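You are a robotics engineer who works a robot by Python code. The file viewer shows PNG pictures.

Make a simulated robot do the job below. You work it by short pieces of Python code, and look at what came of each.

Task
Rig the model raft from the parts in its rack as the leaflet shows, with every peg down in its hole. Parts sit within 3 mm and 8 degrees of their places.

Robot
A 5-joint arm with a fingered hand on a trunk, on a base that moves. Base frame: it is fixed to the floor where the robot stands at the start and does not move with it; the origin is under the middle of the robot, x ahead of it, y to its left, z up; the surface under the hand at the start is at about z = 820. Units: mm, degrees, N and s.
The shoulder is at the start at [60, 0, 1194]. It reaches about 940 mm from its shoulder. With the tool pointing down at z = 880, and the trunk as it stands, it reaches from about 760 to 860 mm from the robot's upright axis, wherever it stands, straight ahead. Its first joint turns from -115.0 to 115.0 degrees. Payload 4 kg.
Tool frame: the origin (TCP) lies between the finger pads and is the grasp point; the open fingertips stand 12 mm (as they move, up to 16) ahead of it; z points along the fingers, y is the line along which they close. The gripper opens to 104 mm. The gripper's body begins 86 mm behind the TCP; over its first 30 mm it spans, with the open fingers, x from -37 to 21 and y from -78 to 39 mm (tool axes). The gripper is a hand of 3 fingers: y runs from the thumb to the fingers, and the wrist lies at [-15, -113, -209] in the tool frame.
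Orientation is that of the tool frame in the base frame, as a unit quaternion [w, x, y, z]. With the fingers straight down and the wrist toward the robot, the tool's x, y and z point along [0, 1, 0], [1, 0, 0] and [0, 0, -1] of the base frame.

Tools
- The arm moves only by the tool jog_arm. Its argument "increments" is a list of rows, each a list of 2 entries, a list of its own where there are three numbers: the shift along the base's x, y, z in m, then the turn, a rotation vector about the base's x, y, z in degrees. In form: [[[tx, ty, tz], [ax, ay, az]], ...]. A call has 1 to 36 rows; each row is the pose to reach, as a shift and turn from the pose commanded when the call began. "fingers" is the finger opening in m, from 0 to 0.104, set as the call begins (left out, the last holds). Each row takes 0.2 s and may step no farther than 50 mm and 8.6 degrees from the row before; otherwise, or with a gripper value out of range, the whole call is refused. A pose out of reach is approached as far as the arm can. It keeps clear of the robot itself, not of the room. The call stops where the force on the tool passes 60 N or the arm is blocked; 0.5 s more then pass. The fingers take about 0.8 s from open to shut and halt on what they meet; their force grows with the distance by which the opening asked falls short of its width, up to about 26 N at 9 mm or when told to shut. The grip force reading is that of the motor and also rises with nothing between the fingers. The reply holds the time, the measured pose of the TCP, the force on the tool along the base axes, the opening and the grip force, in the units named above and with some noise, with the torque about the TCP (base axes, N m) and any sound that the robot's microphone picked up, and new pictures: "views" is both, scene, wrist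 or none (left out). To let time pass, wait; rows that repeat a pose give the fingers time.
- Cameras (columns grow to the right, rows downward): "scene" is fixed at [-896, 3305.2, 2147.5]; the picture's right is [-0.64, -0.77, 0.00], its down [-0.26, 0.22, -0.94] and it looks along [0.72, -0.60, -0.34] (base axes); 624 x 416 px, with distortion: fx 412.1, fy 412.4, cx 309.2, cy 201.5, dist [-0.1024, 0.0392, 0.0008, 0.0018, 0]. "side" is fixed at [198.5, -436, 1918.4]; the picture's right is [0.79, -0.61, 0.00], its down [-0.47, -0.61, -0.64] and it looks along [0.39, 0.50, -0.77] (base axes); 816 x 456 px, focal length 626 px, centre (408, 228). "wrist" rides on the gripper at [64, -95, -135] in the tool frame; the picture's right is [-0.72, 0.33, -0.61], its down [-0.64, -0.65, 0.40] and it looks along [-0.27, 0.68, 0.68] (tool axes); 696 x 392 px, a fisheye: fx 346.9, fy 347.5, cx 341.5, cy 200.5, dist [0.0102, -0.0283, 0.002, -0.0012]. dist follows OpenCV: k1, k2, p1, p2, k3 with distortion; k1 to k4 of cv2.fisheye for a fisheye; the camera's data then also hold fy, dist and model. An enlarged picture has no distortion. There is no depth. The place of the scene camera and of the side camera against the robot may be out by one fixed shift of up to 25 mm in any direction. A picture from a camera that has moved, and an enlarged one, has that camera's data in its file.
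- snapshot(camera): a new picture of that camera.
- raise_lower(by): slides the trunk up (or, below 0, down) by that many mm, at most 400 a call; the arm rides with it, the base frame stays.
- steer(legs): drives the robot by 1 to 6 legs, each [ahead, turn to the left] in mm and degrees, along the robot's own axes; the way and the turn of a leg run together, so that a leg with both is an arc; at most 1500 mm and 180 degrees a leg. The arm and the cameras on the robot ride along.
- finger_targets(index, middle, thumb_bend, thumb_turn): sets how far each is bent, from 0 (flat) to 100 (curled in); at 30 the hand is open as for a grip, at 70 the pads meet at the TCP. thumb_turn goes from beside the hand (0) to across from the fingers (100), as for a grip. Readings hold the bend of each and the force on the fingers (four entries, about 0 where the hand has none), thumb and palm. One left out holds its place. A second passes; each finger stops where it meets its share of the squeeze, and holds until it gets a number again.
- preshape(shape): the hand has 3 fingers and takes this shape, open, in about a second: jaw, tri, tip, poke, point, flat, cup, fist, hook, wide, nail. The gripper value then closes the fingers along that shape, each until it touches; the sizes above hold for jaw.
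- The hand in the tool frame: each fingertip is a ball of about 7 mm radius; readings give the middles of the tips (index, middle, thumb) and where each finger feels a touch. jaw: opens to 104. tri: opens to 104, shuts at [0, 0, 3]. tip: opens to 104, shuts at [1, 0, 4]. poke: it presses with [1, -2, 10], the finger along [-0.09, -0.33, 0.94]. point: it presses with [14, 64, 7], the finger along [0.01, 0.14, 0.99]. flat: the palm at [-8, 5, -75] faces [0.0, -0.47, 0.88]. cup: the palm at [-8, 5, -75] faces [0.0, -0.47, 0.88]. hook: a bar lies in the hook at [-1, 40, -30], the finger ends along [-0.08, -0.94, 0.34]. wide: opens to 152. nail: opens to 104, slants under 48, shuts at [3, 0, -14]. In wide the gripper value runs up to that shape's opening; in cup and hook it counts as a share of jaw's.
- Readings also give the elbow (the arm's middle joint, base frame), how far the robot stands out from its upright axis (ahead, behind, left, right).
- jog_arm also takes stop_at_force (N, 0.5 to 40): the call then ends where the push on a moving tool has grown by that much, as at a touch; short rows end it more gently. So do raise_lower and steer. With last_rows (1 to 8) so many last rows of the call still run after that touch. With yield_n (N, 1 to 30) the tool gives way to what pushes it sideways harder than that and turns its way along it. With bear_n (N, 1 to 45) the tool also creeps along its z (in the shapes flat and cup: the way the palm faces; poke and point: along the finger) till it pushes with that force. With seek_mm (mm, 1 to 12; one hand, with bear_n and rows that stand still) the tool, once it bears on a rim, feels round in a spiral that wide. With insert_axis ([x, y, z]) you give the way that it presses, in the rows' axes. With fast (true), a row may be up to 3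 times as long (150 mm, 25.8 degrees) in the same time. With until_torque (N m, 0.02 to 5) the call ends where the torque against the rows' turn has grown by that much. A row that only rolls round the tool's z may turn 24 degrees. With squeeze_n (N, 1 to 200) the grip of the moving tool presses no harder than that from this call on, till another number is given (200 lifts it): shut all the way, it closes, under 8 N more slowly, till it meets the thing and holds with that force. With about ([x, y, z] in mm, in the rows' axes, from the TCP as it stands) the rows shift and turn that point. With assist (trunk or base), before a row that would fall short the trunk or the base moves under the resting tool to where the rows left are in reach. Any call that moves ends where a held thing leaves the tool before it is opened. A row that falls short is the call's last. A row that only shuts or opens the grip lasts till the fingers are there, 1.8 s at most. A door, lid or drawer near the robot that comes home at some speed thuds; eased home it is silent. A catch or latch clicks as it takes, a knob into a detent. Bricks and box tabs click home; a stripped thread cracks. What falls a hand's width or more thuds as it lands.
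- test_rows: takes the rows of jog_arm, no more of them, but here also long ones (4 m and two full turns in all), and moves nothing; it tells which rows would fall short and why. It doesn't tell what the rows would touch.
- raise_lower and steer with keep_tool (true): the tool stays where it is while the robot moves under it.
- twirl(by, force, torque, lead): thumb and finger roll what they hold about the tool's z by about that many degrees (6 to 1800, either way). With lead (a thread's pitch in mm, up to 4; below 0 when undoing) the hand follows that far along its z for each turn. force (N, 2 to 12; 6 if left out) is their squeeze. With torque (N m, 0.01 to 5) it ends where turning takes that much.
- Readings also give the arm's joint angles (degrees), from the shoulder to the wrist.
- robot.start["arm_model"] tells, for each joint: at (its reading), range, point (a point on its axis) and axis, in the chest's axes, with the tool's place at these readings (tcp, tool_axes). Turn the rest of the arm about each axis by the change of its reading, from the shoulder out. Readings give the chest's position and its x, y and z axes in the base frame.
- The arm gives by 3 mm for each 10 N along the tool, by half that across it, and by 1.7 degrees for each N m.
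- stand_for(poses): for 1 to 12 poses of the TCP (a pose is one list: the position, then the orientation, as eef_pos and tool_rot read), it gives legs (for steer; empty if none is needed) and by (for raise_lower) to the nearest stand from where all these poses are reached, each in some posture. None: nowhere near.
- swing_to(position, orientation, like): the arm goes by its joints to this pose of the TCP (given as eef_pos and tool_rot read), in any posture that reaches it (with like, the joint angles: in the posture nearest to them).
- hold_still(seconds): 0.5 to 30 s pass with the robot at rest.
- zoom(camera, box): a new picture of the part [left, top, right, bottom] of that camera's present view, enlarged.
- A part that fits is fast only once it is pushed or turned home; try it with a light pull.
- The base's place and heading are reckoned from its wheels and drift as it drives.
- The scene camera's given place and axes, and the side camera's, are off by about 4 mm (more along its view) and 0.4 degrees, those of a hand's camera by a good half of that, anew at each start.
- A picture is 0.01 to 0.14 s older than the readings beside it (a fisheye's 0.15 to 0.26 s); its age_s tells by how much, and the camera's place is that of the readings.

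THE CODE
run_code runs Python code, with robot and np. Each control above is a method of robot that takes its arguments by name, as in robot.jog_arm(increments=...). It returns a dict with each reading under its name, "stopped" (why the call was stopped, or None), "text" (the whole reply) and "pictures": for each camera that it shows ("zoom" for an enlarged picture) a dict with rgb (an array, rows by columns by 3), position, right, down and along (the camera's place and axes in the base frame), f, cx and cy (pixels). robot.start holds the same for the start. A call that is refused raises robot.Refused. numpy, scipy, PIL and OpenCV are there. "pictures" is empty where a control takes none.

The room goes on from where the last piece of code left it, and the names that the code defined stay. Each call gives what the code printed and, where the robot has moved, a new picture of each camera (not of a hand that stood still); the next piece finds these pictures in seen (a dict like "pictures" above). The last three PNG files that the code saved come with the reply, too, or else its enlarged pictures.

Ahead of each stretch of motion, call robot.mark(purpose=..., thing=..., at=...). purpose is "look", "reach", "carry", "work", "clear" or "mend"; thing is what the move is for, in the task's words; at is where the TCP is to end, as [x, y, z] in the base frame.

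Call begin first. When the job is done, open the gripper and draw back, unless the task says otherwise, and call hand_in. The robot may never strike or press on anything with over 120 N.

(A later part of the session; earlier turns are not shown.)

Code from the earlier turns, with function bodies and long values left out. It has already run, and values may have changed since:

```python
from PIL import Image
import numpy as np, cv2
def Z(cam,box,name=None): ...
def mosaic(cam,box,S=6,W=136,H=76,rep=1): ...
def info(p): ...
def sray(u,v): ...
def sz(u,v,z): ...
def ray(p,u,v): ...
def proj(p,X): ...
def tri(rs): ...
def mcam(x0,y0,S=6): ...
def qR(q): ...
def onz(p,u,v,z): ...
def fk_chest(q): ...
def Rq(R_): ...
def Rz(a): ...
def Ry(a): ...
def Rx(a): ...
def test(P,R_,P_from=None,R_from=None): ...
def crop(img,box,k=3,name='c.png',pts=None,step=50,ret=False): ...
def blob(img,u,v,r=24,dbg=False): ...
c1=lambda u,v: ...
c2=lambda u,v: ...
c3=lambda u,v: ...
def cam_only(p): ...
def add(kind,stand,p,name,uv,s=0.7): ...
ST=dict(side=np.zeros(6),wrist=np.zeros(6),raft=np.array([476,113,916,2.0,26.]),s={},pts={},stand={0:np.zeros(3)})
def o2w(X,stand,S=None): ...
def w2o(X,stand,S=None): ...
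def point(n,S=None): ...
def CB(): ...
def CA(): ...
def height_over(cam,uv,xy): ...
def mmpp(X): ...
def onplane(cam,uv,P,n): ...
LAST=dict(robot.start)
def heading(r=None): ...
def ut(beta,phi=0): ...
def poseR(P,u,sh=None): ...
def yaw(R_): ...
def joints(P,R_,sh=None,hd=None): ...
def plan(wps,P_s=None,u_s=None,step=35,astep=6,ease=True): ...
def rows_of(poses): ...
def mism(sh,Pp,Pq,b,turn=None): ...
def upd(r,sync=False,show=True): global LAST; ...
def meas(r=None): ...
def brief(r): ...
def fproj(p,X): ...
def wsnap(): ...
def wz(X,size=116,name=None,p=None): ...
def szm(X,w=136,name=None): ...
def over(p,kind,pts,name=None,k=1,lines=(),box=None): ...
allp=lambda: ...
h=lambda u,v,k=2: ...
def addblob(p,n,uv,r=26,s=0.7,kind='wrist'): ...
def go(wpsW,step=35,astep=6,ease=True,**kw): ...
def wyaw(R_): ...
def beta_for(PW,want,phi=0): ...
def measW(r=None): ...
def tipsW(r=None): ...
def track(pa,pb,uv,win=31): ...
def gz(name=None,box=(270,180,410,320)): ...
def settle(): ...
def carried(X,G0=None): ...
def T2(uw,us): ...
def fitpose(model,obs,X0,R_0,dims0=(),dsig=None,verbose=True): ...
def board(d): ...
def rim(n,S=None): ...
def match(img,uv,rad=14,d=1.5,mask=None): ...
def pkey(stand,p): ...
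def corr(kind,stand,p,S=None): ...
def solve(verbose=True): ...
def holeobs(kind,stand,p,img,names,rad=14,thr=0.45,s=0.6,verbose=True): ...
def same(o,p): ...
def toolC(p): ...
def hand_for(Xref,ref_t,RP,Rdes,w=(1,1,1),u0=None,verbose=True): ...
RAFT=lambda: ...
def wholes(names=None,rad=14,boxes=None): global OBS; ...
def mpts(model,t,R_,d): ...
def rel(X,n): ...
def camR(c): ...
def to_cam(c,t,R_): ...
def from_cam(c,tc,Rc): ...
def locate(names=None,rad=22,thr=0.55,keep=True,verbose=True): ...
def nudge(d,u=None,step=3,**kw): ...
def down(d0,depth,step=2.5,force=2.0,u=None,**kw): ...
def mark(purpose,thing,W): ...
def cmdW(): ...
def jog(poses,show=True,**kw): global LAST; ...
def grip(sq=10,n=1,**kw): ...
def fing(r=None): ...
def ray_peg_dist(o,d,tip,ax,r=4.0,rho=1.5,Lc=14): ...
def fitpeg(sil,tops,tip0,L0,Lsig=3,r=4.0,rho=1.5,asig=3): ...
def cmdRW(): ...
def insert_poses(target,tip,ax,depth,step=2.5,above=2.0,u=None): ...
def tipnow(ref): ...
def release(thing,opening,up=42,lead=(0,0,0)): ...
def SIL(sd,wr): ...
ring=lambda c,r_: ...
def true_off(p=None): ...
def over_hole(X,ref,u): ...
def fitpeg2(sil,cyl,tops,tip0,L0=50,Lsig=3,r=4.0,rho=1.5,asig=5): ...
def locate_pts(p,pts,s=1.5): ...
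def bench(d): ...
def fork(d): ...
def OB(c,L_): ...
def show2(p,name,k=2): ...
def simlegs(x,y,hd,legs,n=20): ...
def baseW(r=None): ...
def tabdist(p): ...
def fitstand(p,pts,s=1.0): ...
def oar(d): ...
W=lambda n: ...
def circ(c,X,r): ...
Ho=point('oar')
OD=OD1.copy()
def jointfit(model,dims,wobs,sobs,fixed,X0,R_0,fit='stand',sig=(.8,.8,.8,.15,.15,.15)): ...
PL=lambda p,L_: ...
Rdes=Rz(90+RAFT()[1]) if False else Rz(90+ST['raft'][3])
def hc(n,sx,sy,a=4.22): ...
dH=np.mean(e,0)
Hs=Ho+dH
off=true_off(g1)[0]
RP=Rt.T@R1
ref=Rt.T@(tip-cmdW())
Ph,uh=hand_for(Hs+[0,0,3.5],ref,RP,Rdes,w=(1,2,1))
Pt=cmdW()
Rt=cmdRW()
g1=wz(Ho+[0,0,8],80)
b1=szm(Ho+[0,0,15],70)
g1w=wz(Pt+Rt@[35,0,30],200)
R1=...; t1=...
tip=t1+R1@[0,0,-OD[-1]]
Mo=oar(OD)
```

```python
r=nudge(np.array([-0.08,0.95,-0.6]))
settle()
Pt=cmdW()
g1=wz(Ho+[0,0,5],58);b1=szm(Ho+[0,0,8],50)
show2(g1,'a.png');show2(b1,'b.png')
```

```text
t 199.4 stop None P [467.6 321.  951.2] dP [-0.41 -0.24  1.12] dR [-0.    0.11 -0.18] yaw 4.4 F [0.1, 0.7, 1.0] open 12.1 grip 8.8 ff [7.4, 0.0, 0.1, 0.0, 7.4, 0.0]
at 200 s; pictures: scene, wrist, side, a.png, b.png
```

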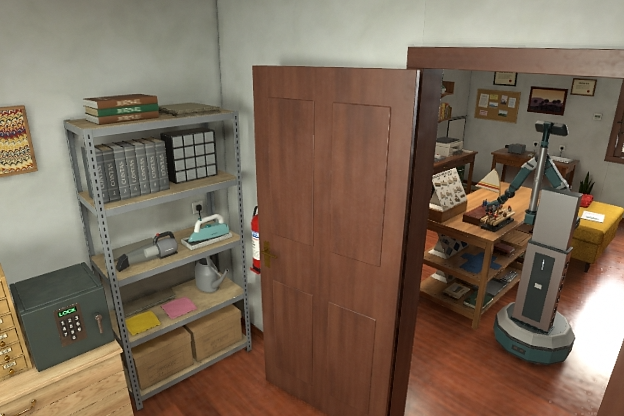

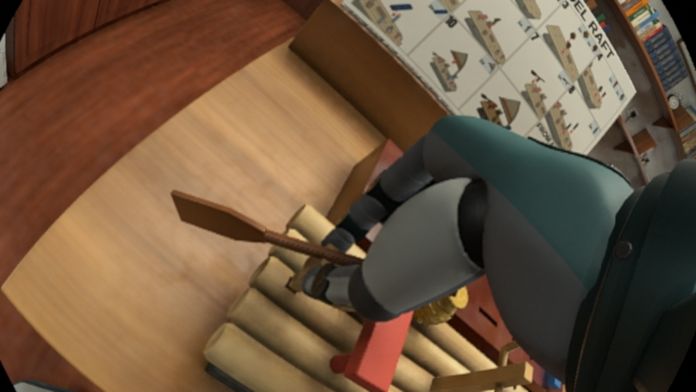

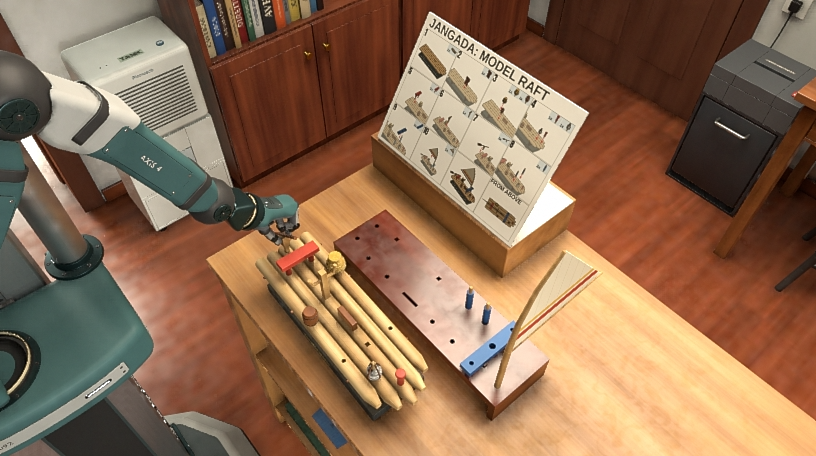

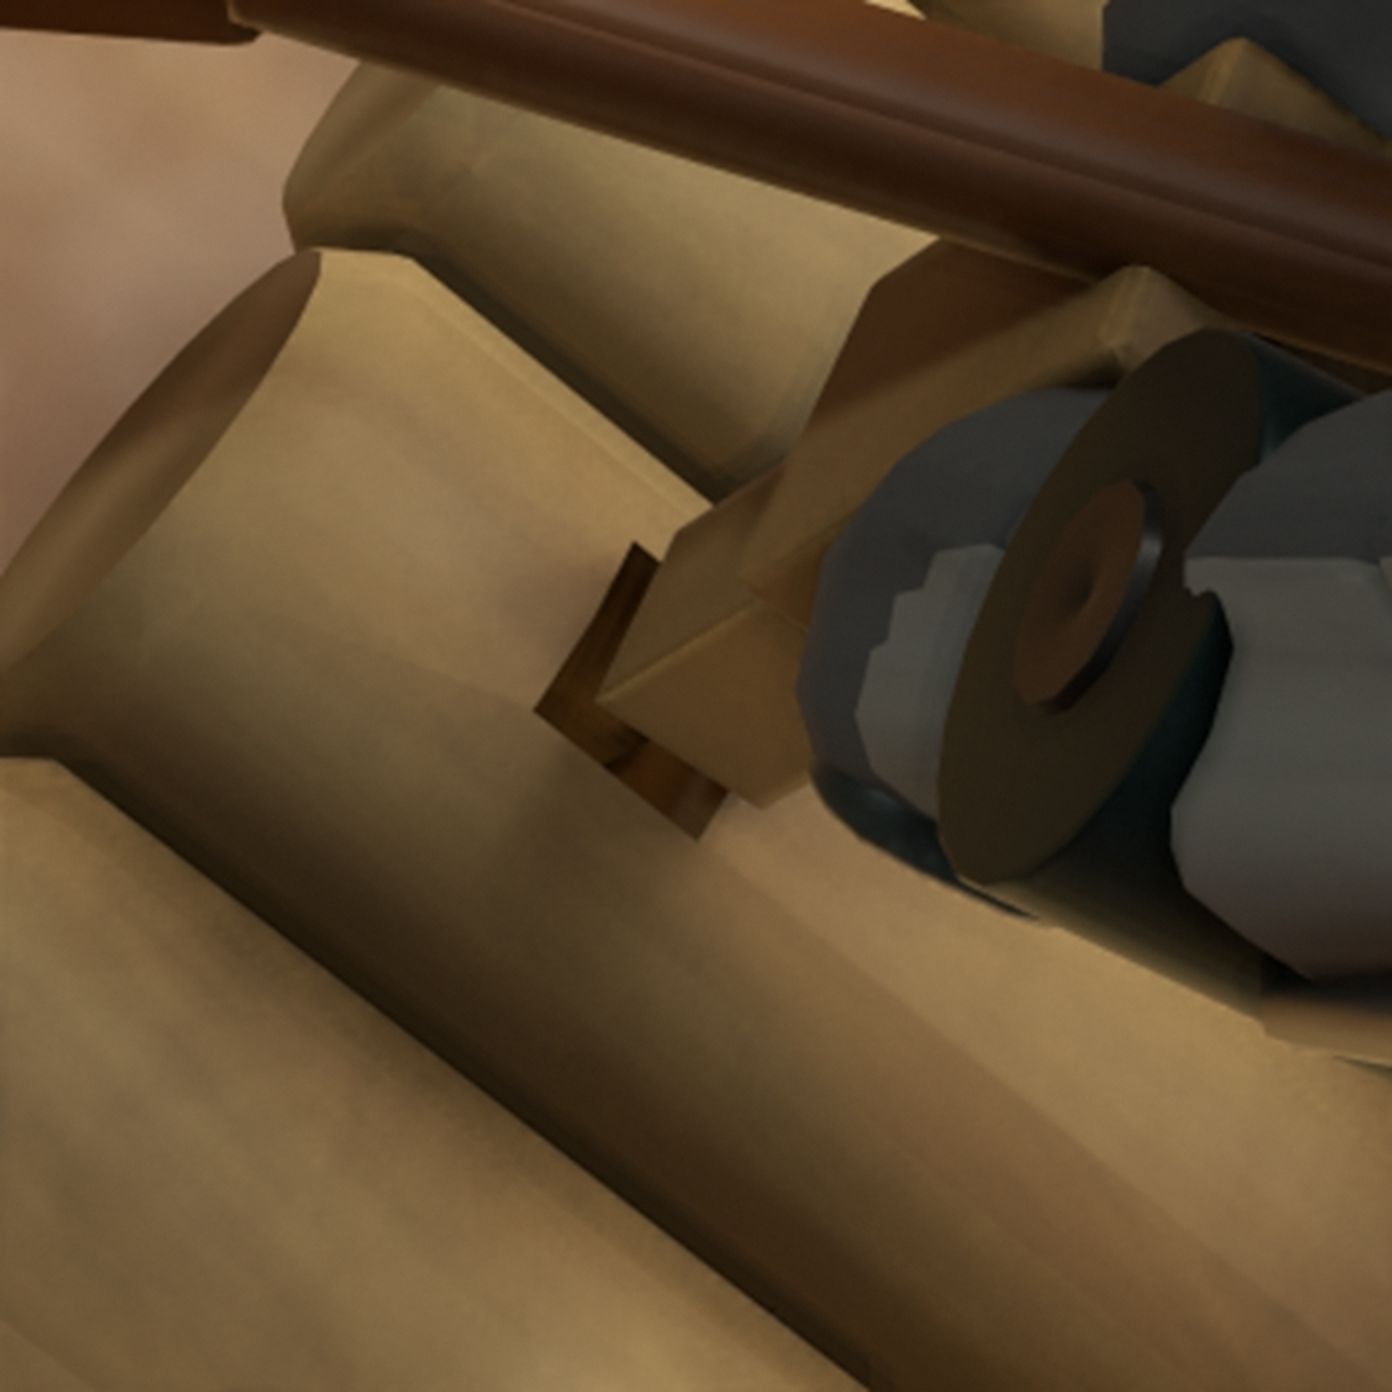

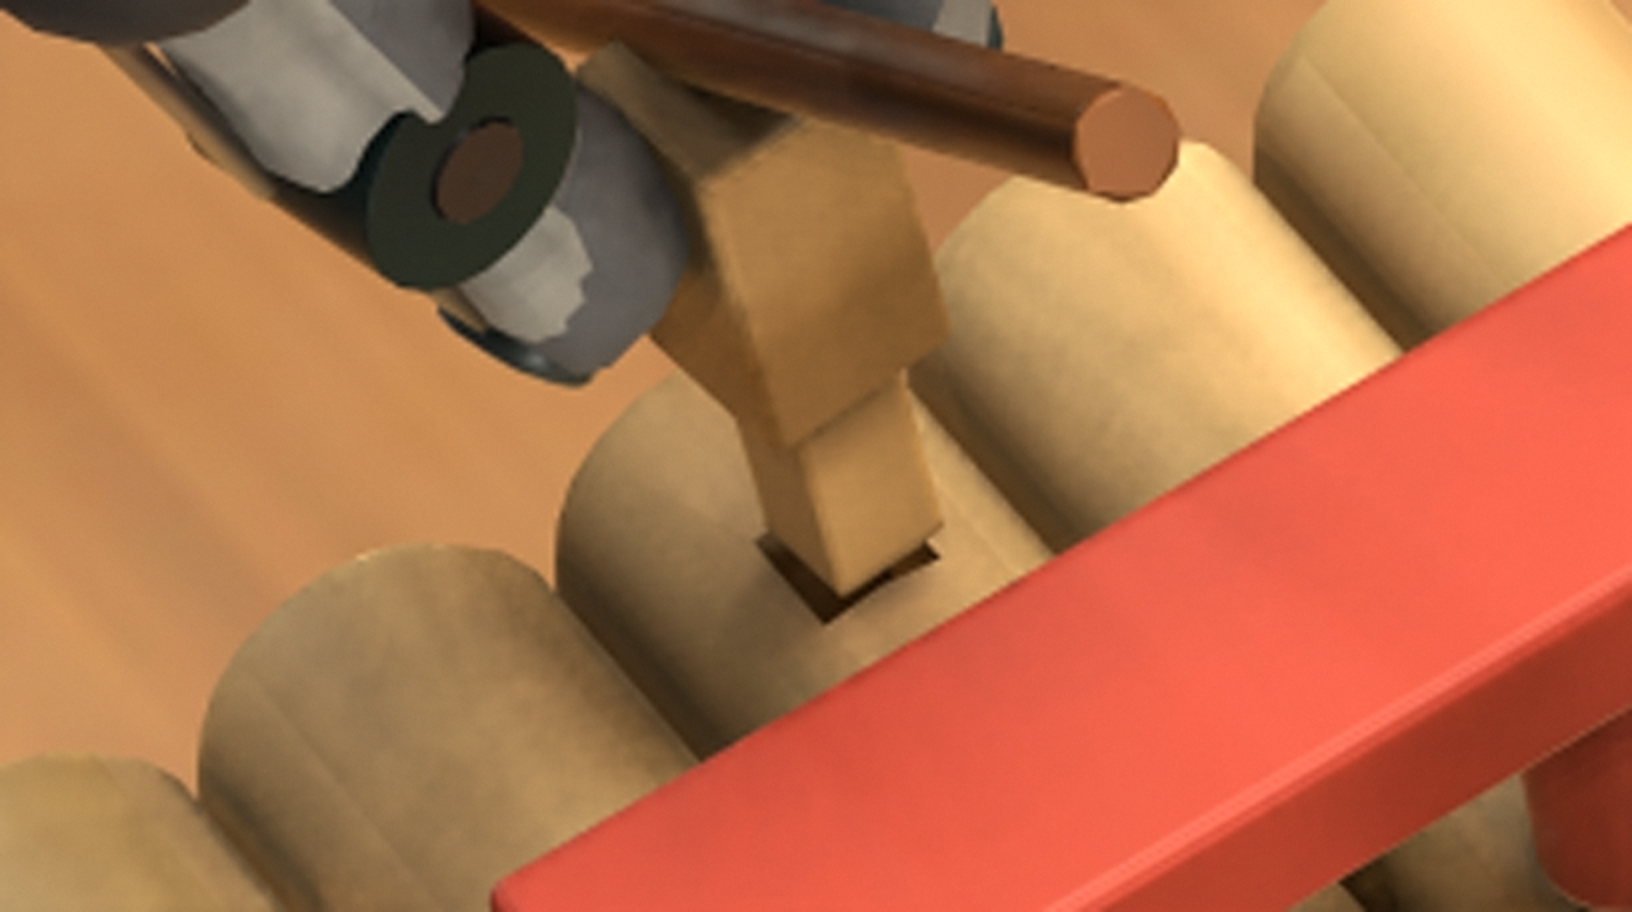

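```python
Rt=cmdRW()
ims=[]
for i in range(4):
    p=wz(Pt+Rt@[35,0,30],200);ims.append(p)
g1w=ims[-1]
print(LAST['time'],LAST['fingertips'],LAST['touch'])
Image.fromarray(np.hstack([np.vstack([ims[0]['rgb'],ims[1]['rgb']]),np.vstack([ims[2]['rgb'],ims[3]['rgb']])])).save('a.png')
show2(g1w,'b.png')
```

```text
199.9 [[1.1, 11.3, 3.3], [-8.4, -1.3, -58.3], [-0.3, -12.1, 3.0]] [[0.6, 7.5, 3.4], None, [-0.3, -7.4, 2.5]]
at 200 s; pictures: a.png, b.png
```

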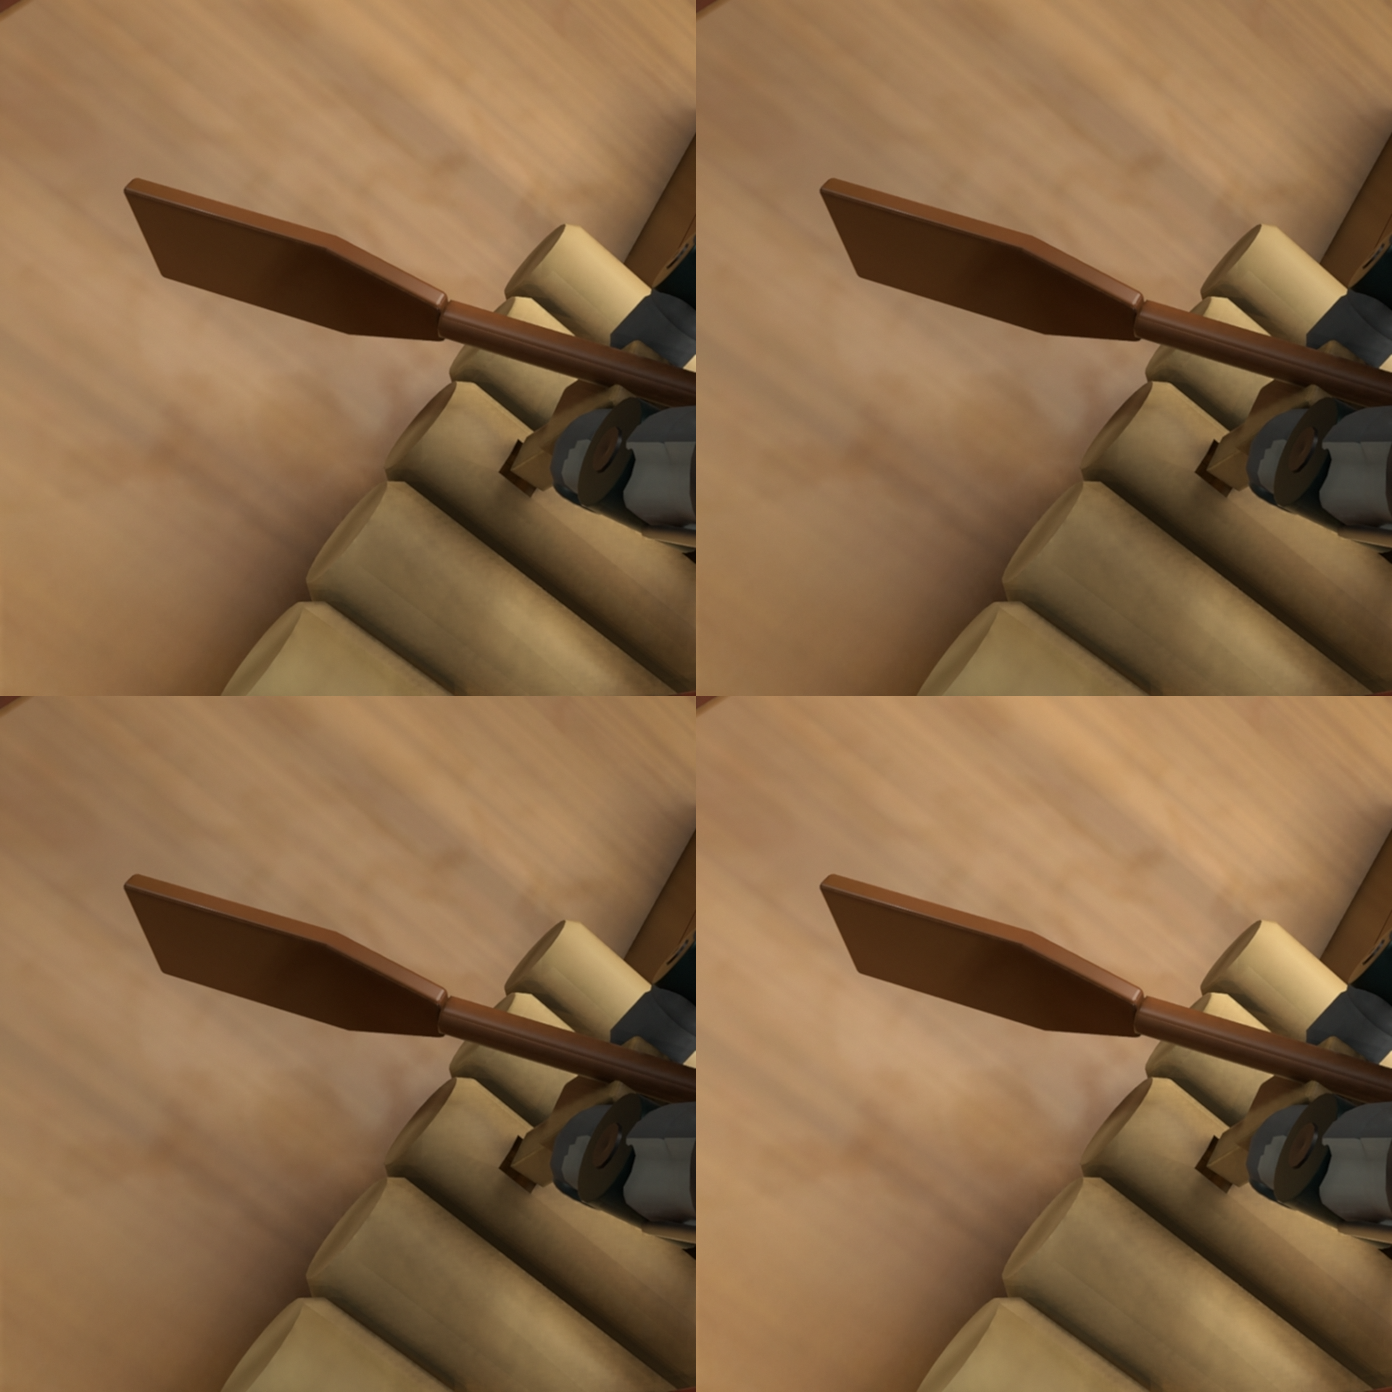

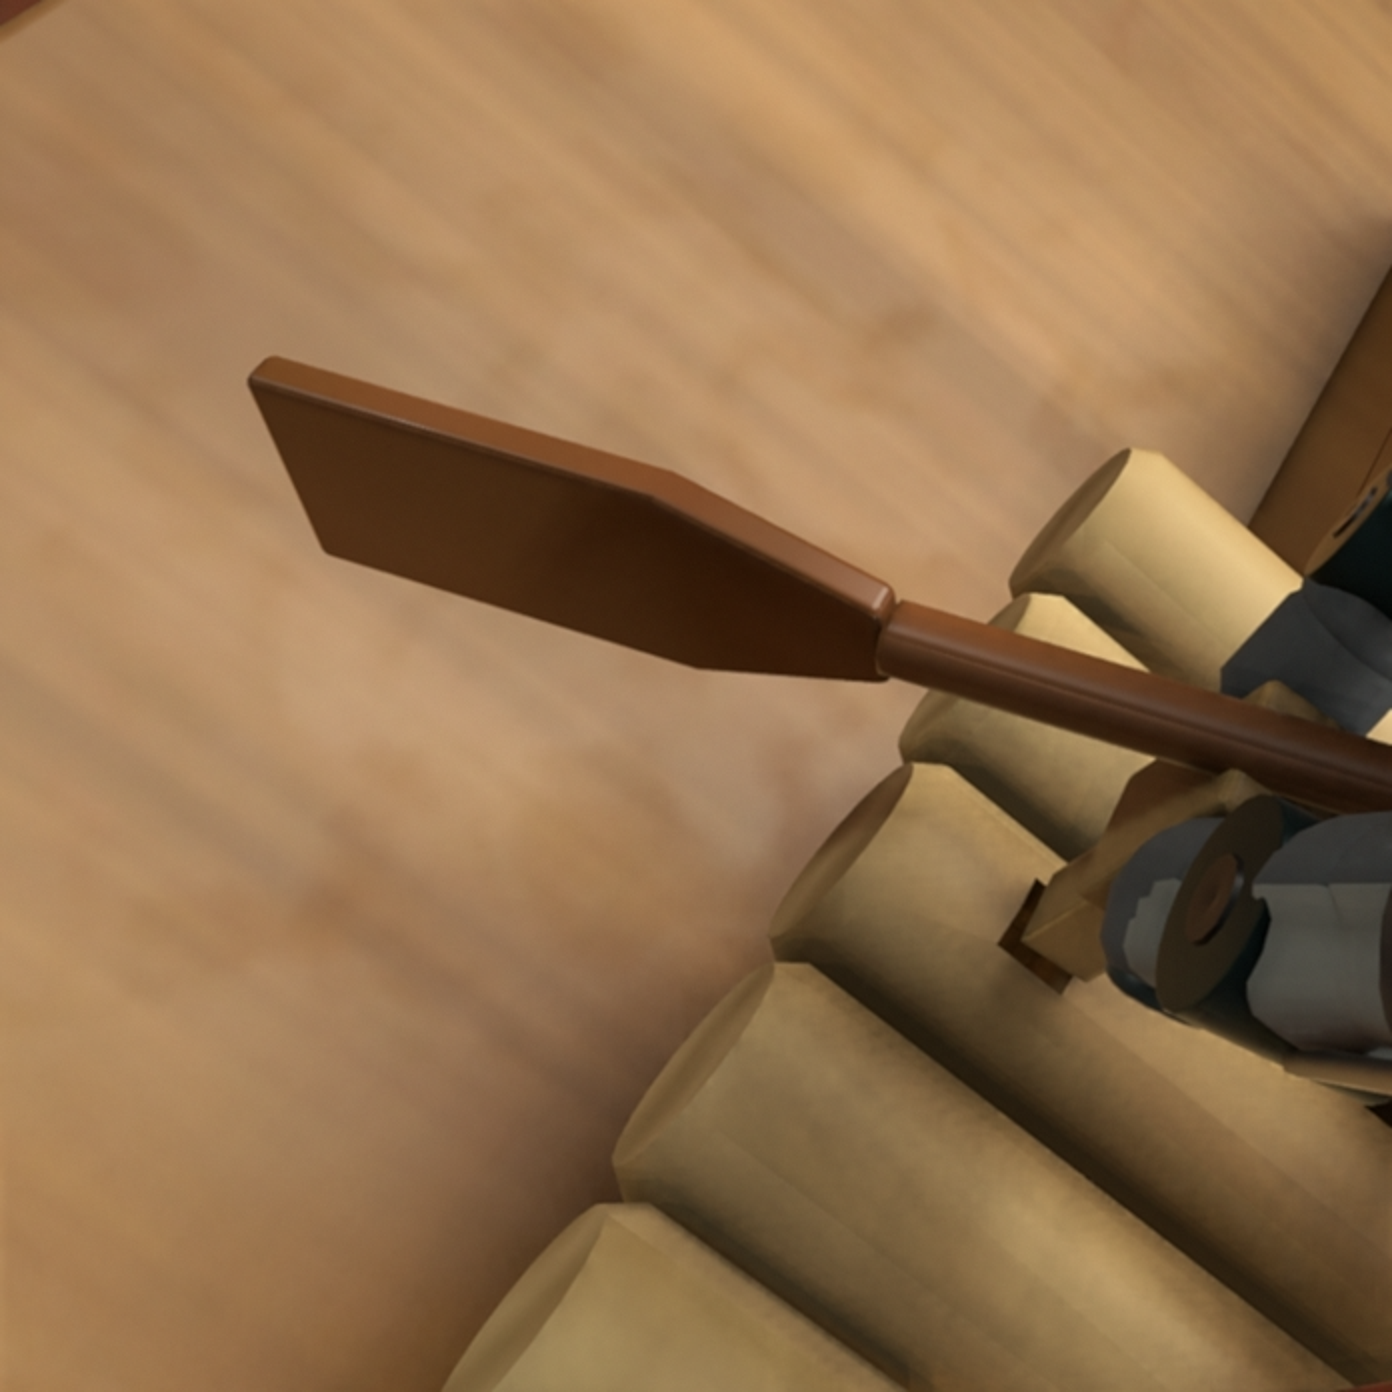

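```python
for i in range(6):
    r=settle();p=wsnap()
    a=p['rgb'][170:215,160:200].astype(float);m=(a[...,0]-a[...,2]>25)&(a.sum(2)<330)
    ys,xs=np.nonzero(m);print(r['time'],r['fingertips'][0],r['fingertips'][2],r['bend'],r['finger forces'],xs.min()+160,ys.min()+170)
Pt=cmdW();Rt=cmdRW()
g1=wz(Ho+[0,0,5],58);b1=szm(Ho+[0,0,8],50);g1w=wz(Pt+Rt@[35,0,30],200)
show2(g1,'a.png');show2(b1,'b.png');show2(g1w,'c.png')
```

```text
200.4 [1.1, 11.3, 3.3] [-0.3, -12.1, 3.0] [67.0, 100.0, 67.0, 100.0] [7.4, 0.0, 0.1, 0.0, 7.4, 0.0] 170 190
200.9 [1.1, 11.3, 3.3] [0.8, -12.2, 1.6] [67.0, 100.0, 66.0, 100.0] [7.5, 0.0, 0.0, 0.1, 7.5, 0.0] 170 190
201.4 [1.1, 11.3, 3.3] [0.8, -12.2, 1.6] [67.0, 100.0, 65.0, 100.0] [7.5, 0.0, 0.0, 0.0, 7.5, 0.0] 172 187
202.0 [1.1, 11.3, 3.3] [0.8, -12.2, 1.6] [67.0, 100.0, 65.0, 100.0] [7.5, 0.1, 0.0, 0.0, 7.5, 0.1] 171 186
202.5 [1.1, 11.3, 3.3] [0.8, -12.2, 1.6] [67.0, 100.0, 65.0, 100.0] [7.5, 0.0, 0.1, 0.0, 7.5, 0.0] 171 187
203.0 [1.1, 11.3, 3.3] [0.8, -12.2, 1.6] [67.0, 100.0, 65.0, 100.0] [7.6, 0.0, 0.0, 0.0, 7.6, 0.0] 172 187
at 203 s; pictures: scene, wrist, side, a.png, b.png, c.png
```

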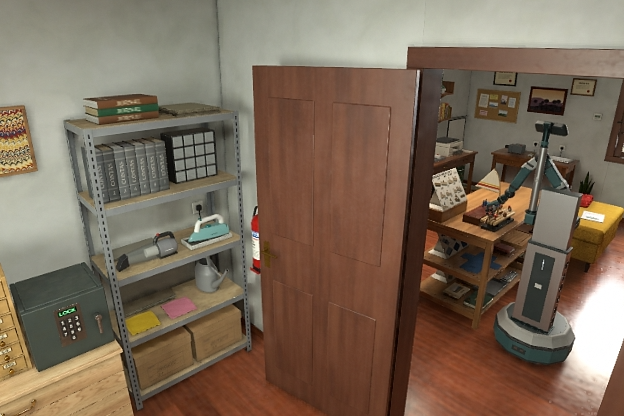

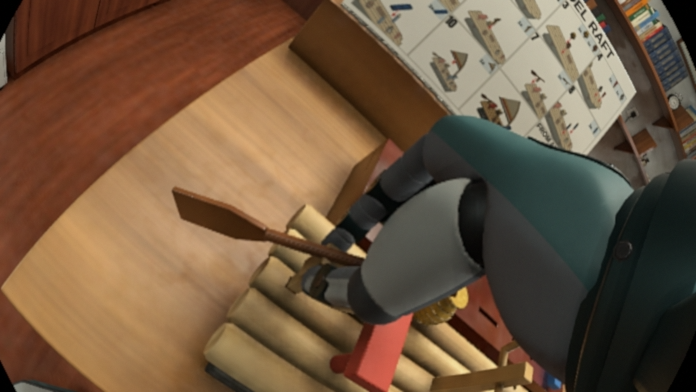

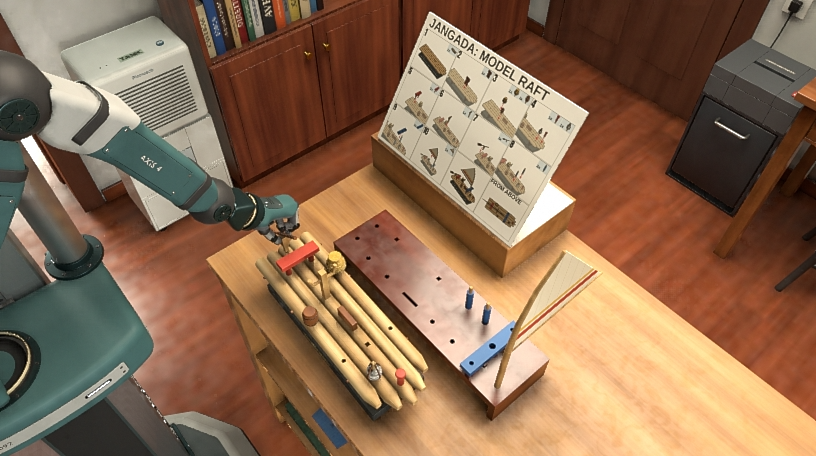

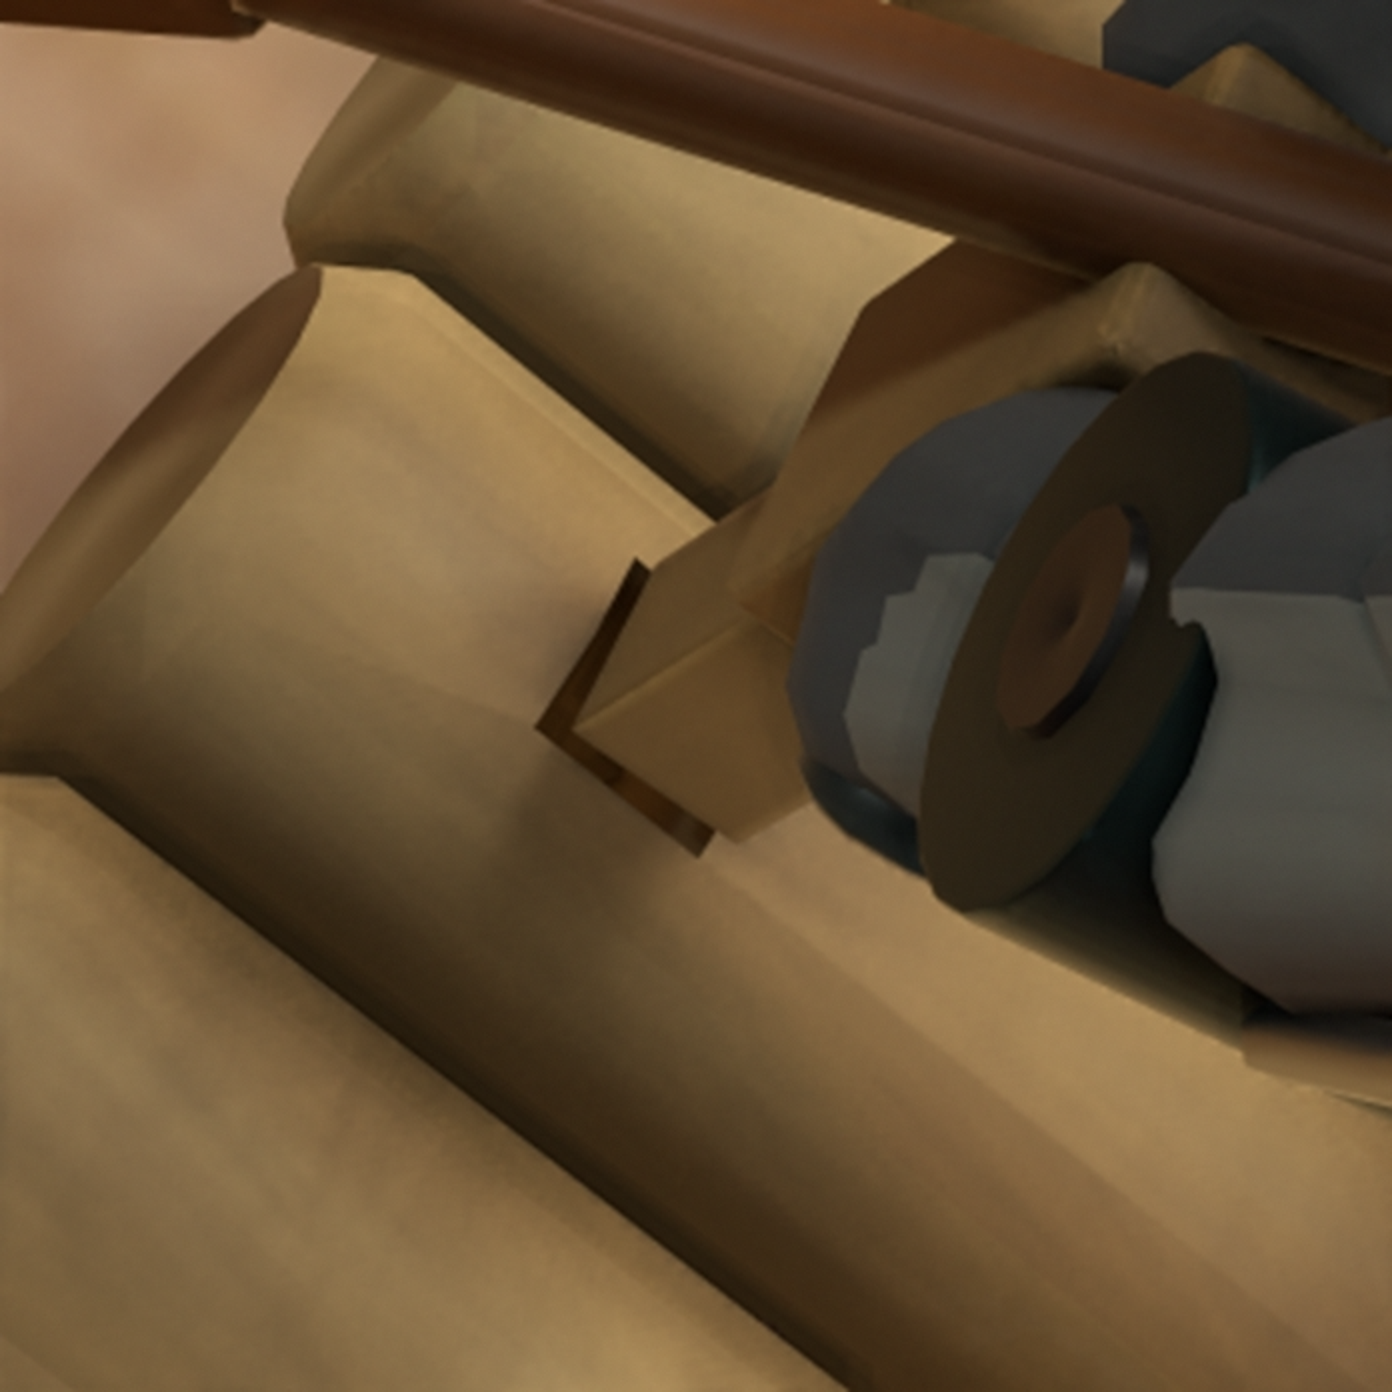

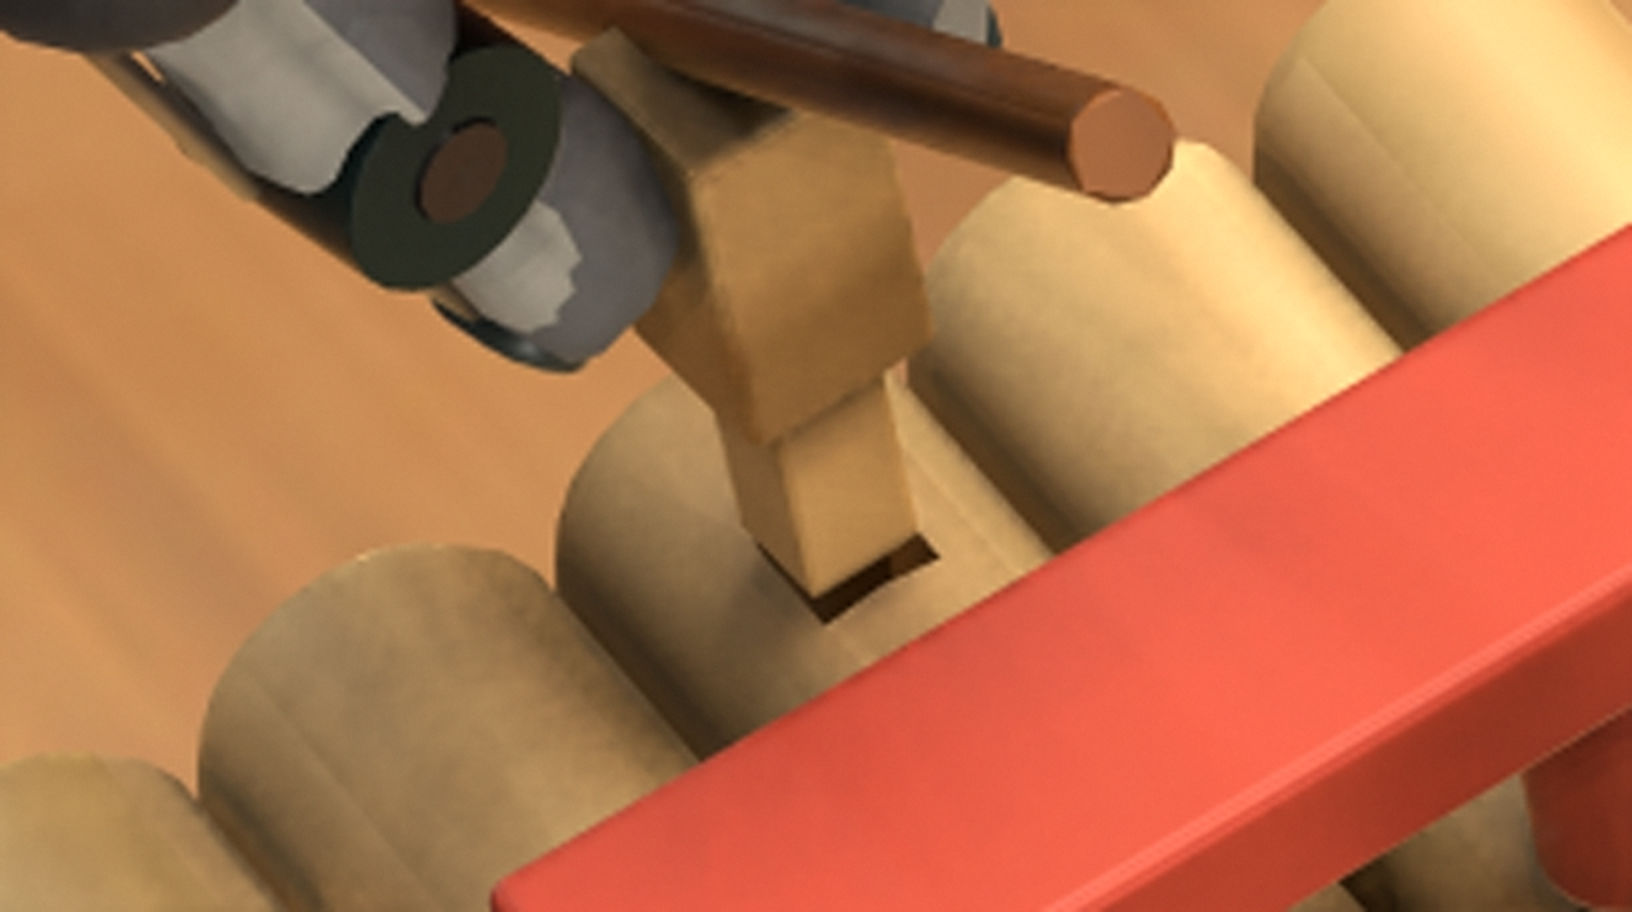

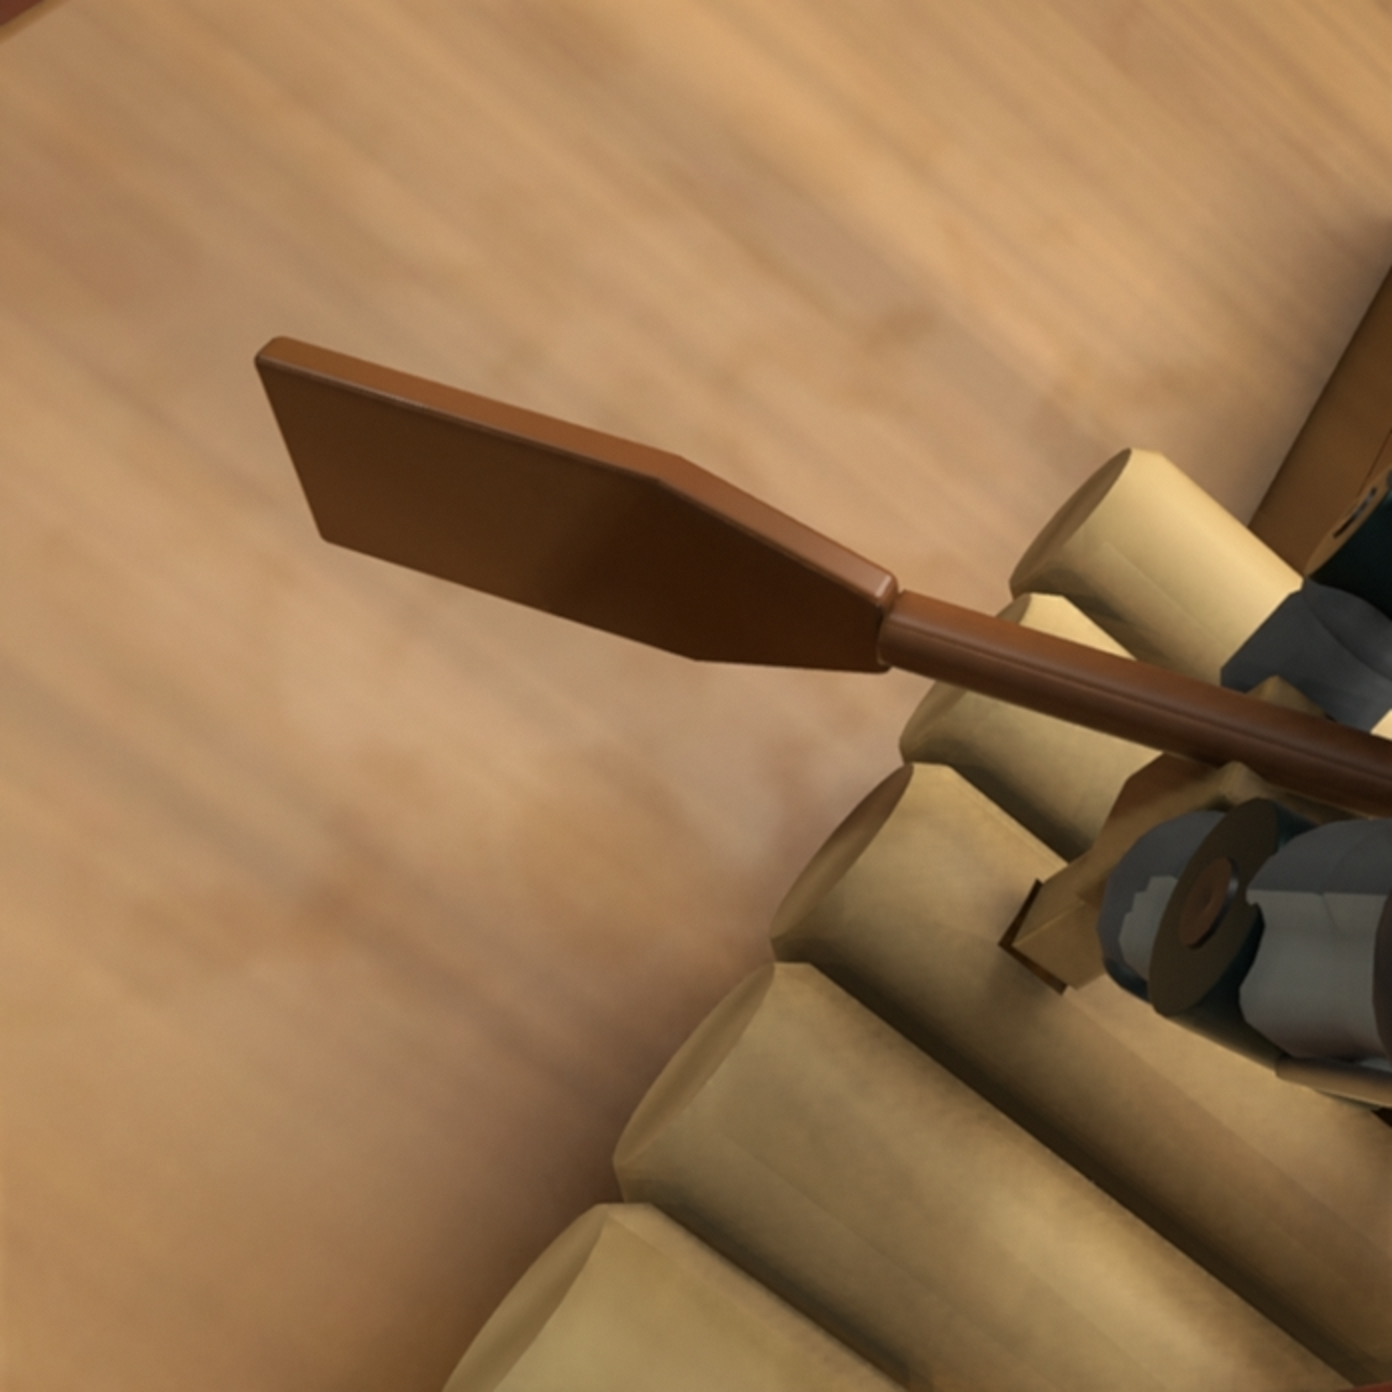

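```python
t1,R1=jointfit(oar,OD,PL(g1w,[('TTa',(254,359),1),('TBa',(322,539),1),('SBa',(694,659),2),('STa',(657,480),2),('TTf',(280,335),1.5)])+PL(g1,[('pax',(573,729),.6),('pan',(738,842),.6),('pfx',(656,565),.8)]),
 PL(b1,[('ban',(760,447),2),('bfn',(935,338),1.5),('pan',(812,599),.6),('pfn',(918,531),.6),('pax',(742,525),1),('tan',(694,180),2),('H',(1122,146),1)]),
 PL(g1,[(hc('oar',1,1)+dH,(636,558),.6),(hc('oar',-1,1)+dH,(535,727),.6),(hc('oar',-1,-1)+dH,(700,858),.6)]),Pt-[0,0,22],Rz(90),sig=(.3,.3,.8,.15,.15,.15))
tip=t1+R1@[0,0,-OD[-1]];print('tip rel',tip-Hs)
for n in('pan','pax','pfx','pfn'): print(n,Rz(-ST['raft'][3])@(t1+R1@np.array(Mo[n])-Hs))
cs=corr('side',0,b1);print([onz(cs,*h(*uv),Ho[2]-.65)-hc('oar',sx,sy)-dH for uv,sx,sy in[((825,624),-1,-1),((941,557),1,-1)]])
```

```text
t [469.12 315.23 928.7 ] rot [ 1.64  2.42 94.25] cam [-0.   -0.   -1.03  0.05 -0.01 -0.  ] stand [ 1.43 -3.71 -0.07] rms 0.74 max 3.0
tip rel [-0.8  -0.04  2.27]
pan [-4.55 -4.11  2.55]
pax [-4.9   3.74  2.22]
pfx [2.95 4.08 1.99]
pfn [ 3.31 -3.77  2.33]
[array([-0.04,  0.03,  0.  ]), array([-0.03, -0.04,  0.  ])]
at 203 s; pictures: none, as the robot has not moved
```

```python
Rt=cmdRW();RP=Rt.T@R1;ref=Rt.T@(tip-cmdW())
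Ph,uh=hand_for(Hs+[0,0,2.0],ref,RP,Rdes,w=(1,1,1))
r=go([(Ph,uh)],step=2.5,astep=1.5,ease=False,stop_at_force=2.5)
settle();print(LAST['fingertips'],LAST['touch'])
Pt=cmdW();Rt=cmdRW()
g1=wz(Ho+[0,0,5],58);b1=szm(Ho+[0,0,8],50);g1w=wz(Pt+Rt@[35,0,30],200)
show2(g1,'a.png');show2(b1,'b.png');show2(g1w,'c.png')
```

```text
hand [469.56 316.17 949.92] u [ 0.06  0.04 -1.  ] left [-0.37 -0.04 -0.27]
t 203.9 stop None P [467.5 318.9 950.5] dP [-0.35 -0.88  0.58] dR [-0.02  0.09  0.03] yaw 1.8 F [0.0, 0.5, -0.4] open 13.9 grip 8.7 ff [7.5, 0.0, 0.1, 0.1, 7.5, 0.1]
[[1.1, 11.3, 3.3], [-8.4, -1.3, -58.3], [0.8, -12.2, 1.6]] [[1.0, 7.5, 3.0], None, [0.4, -6.9, 1.8]]
at 204 s; pictures: scene, wrist, side, a.png, b.png, c.png
```

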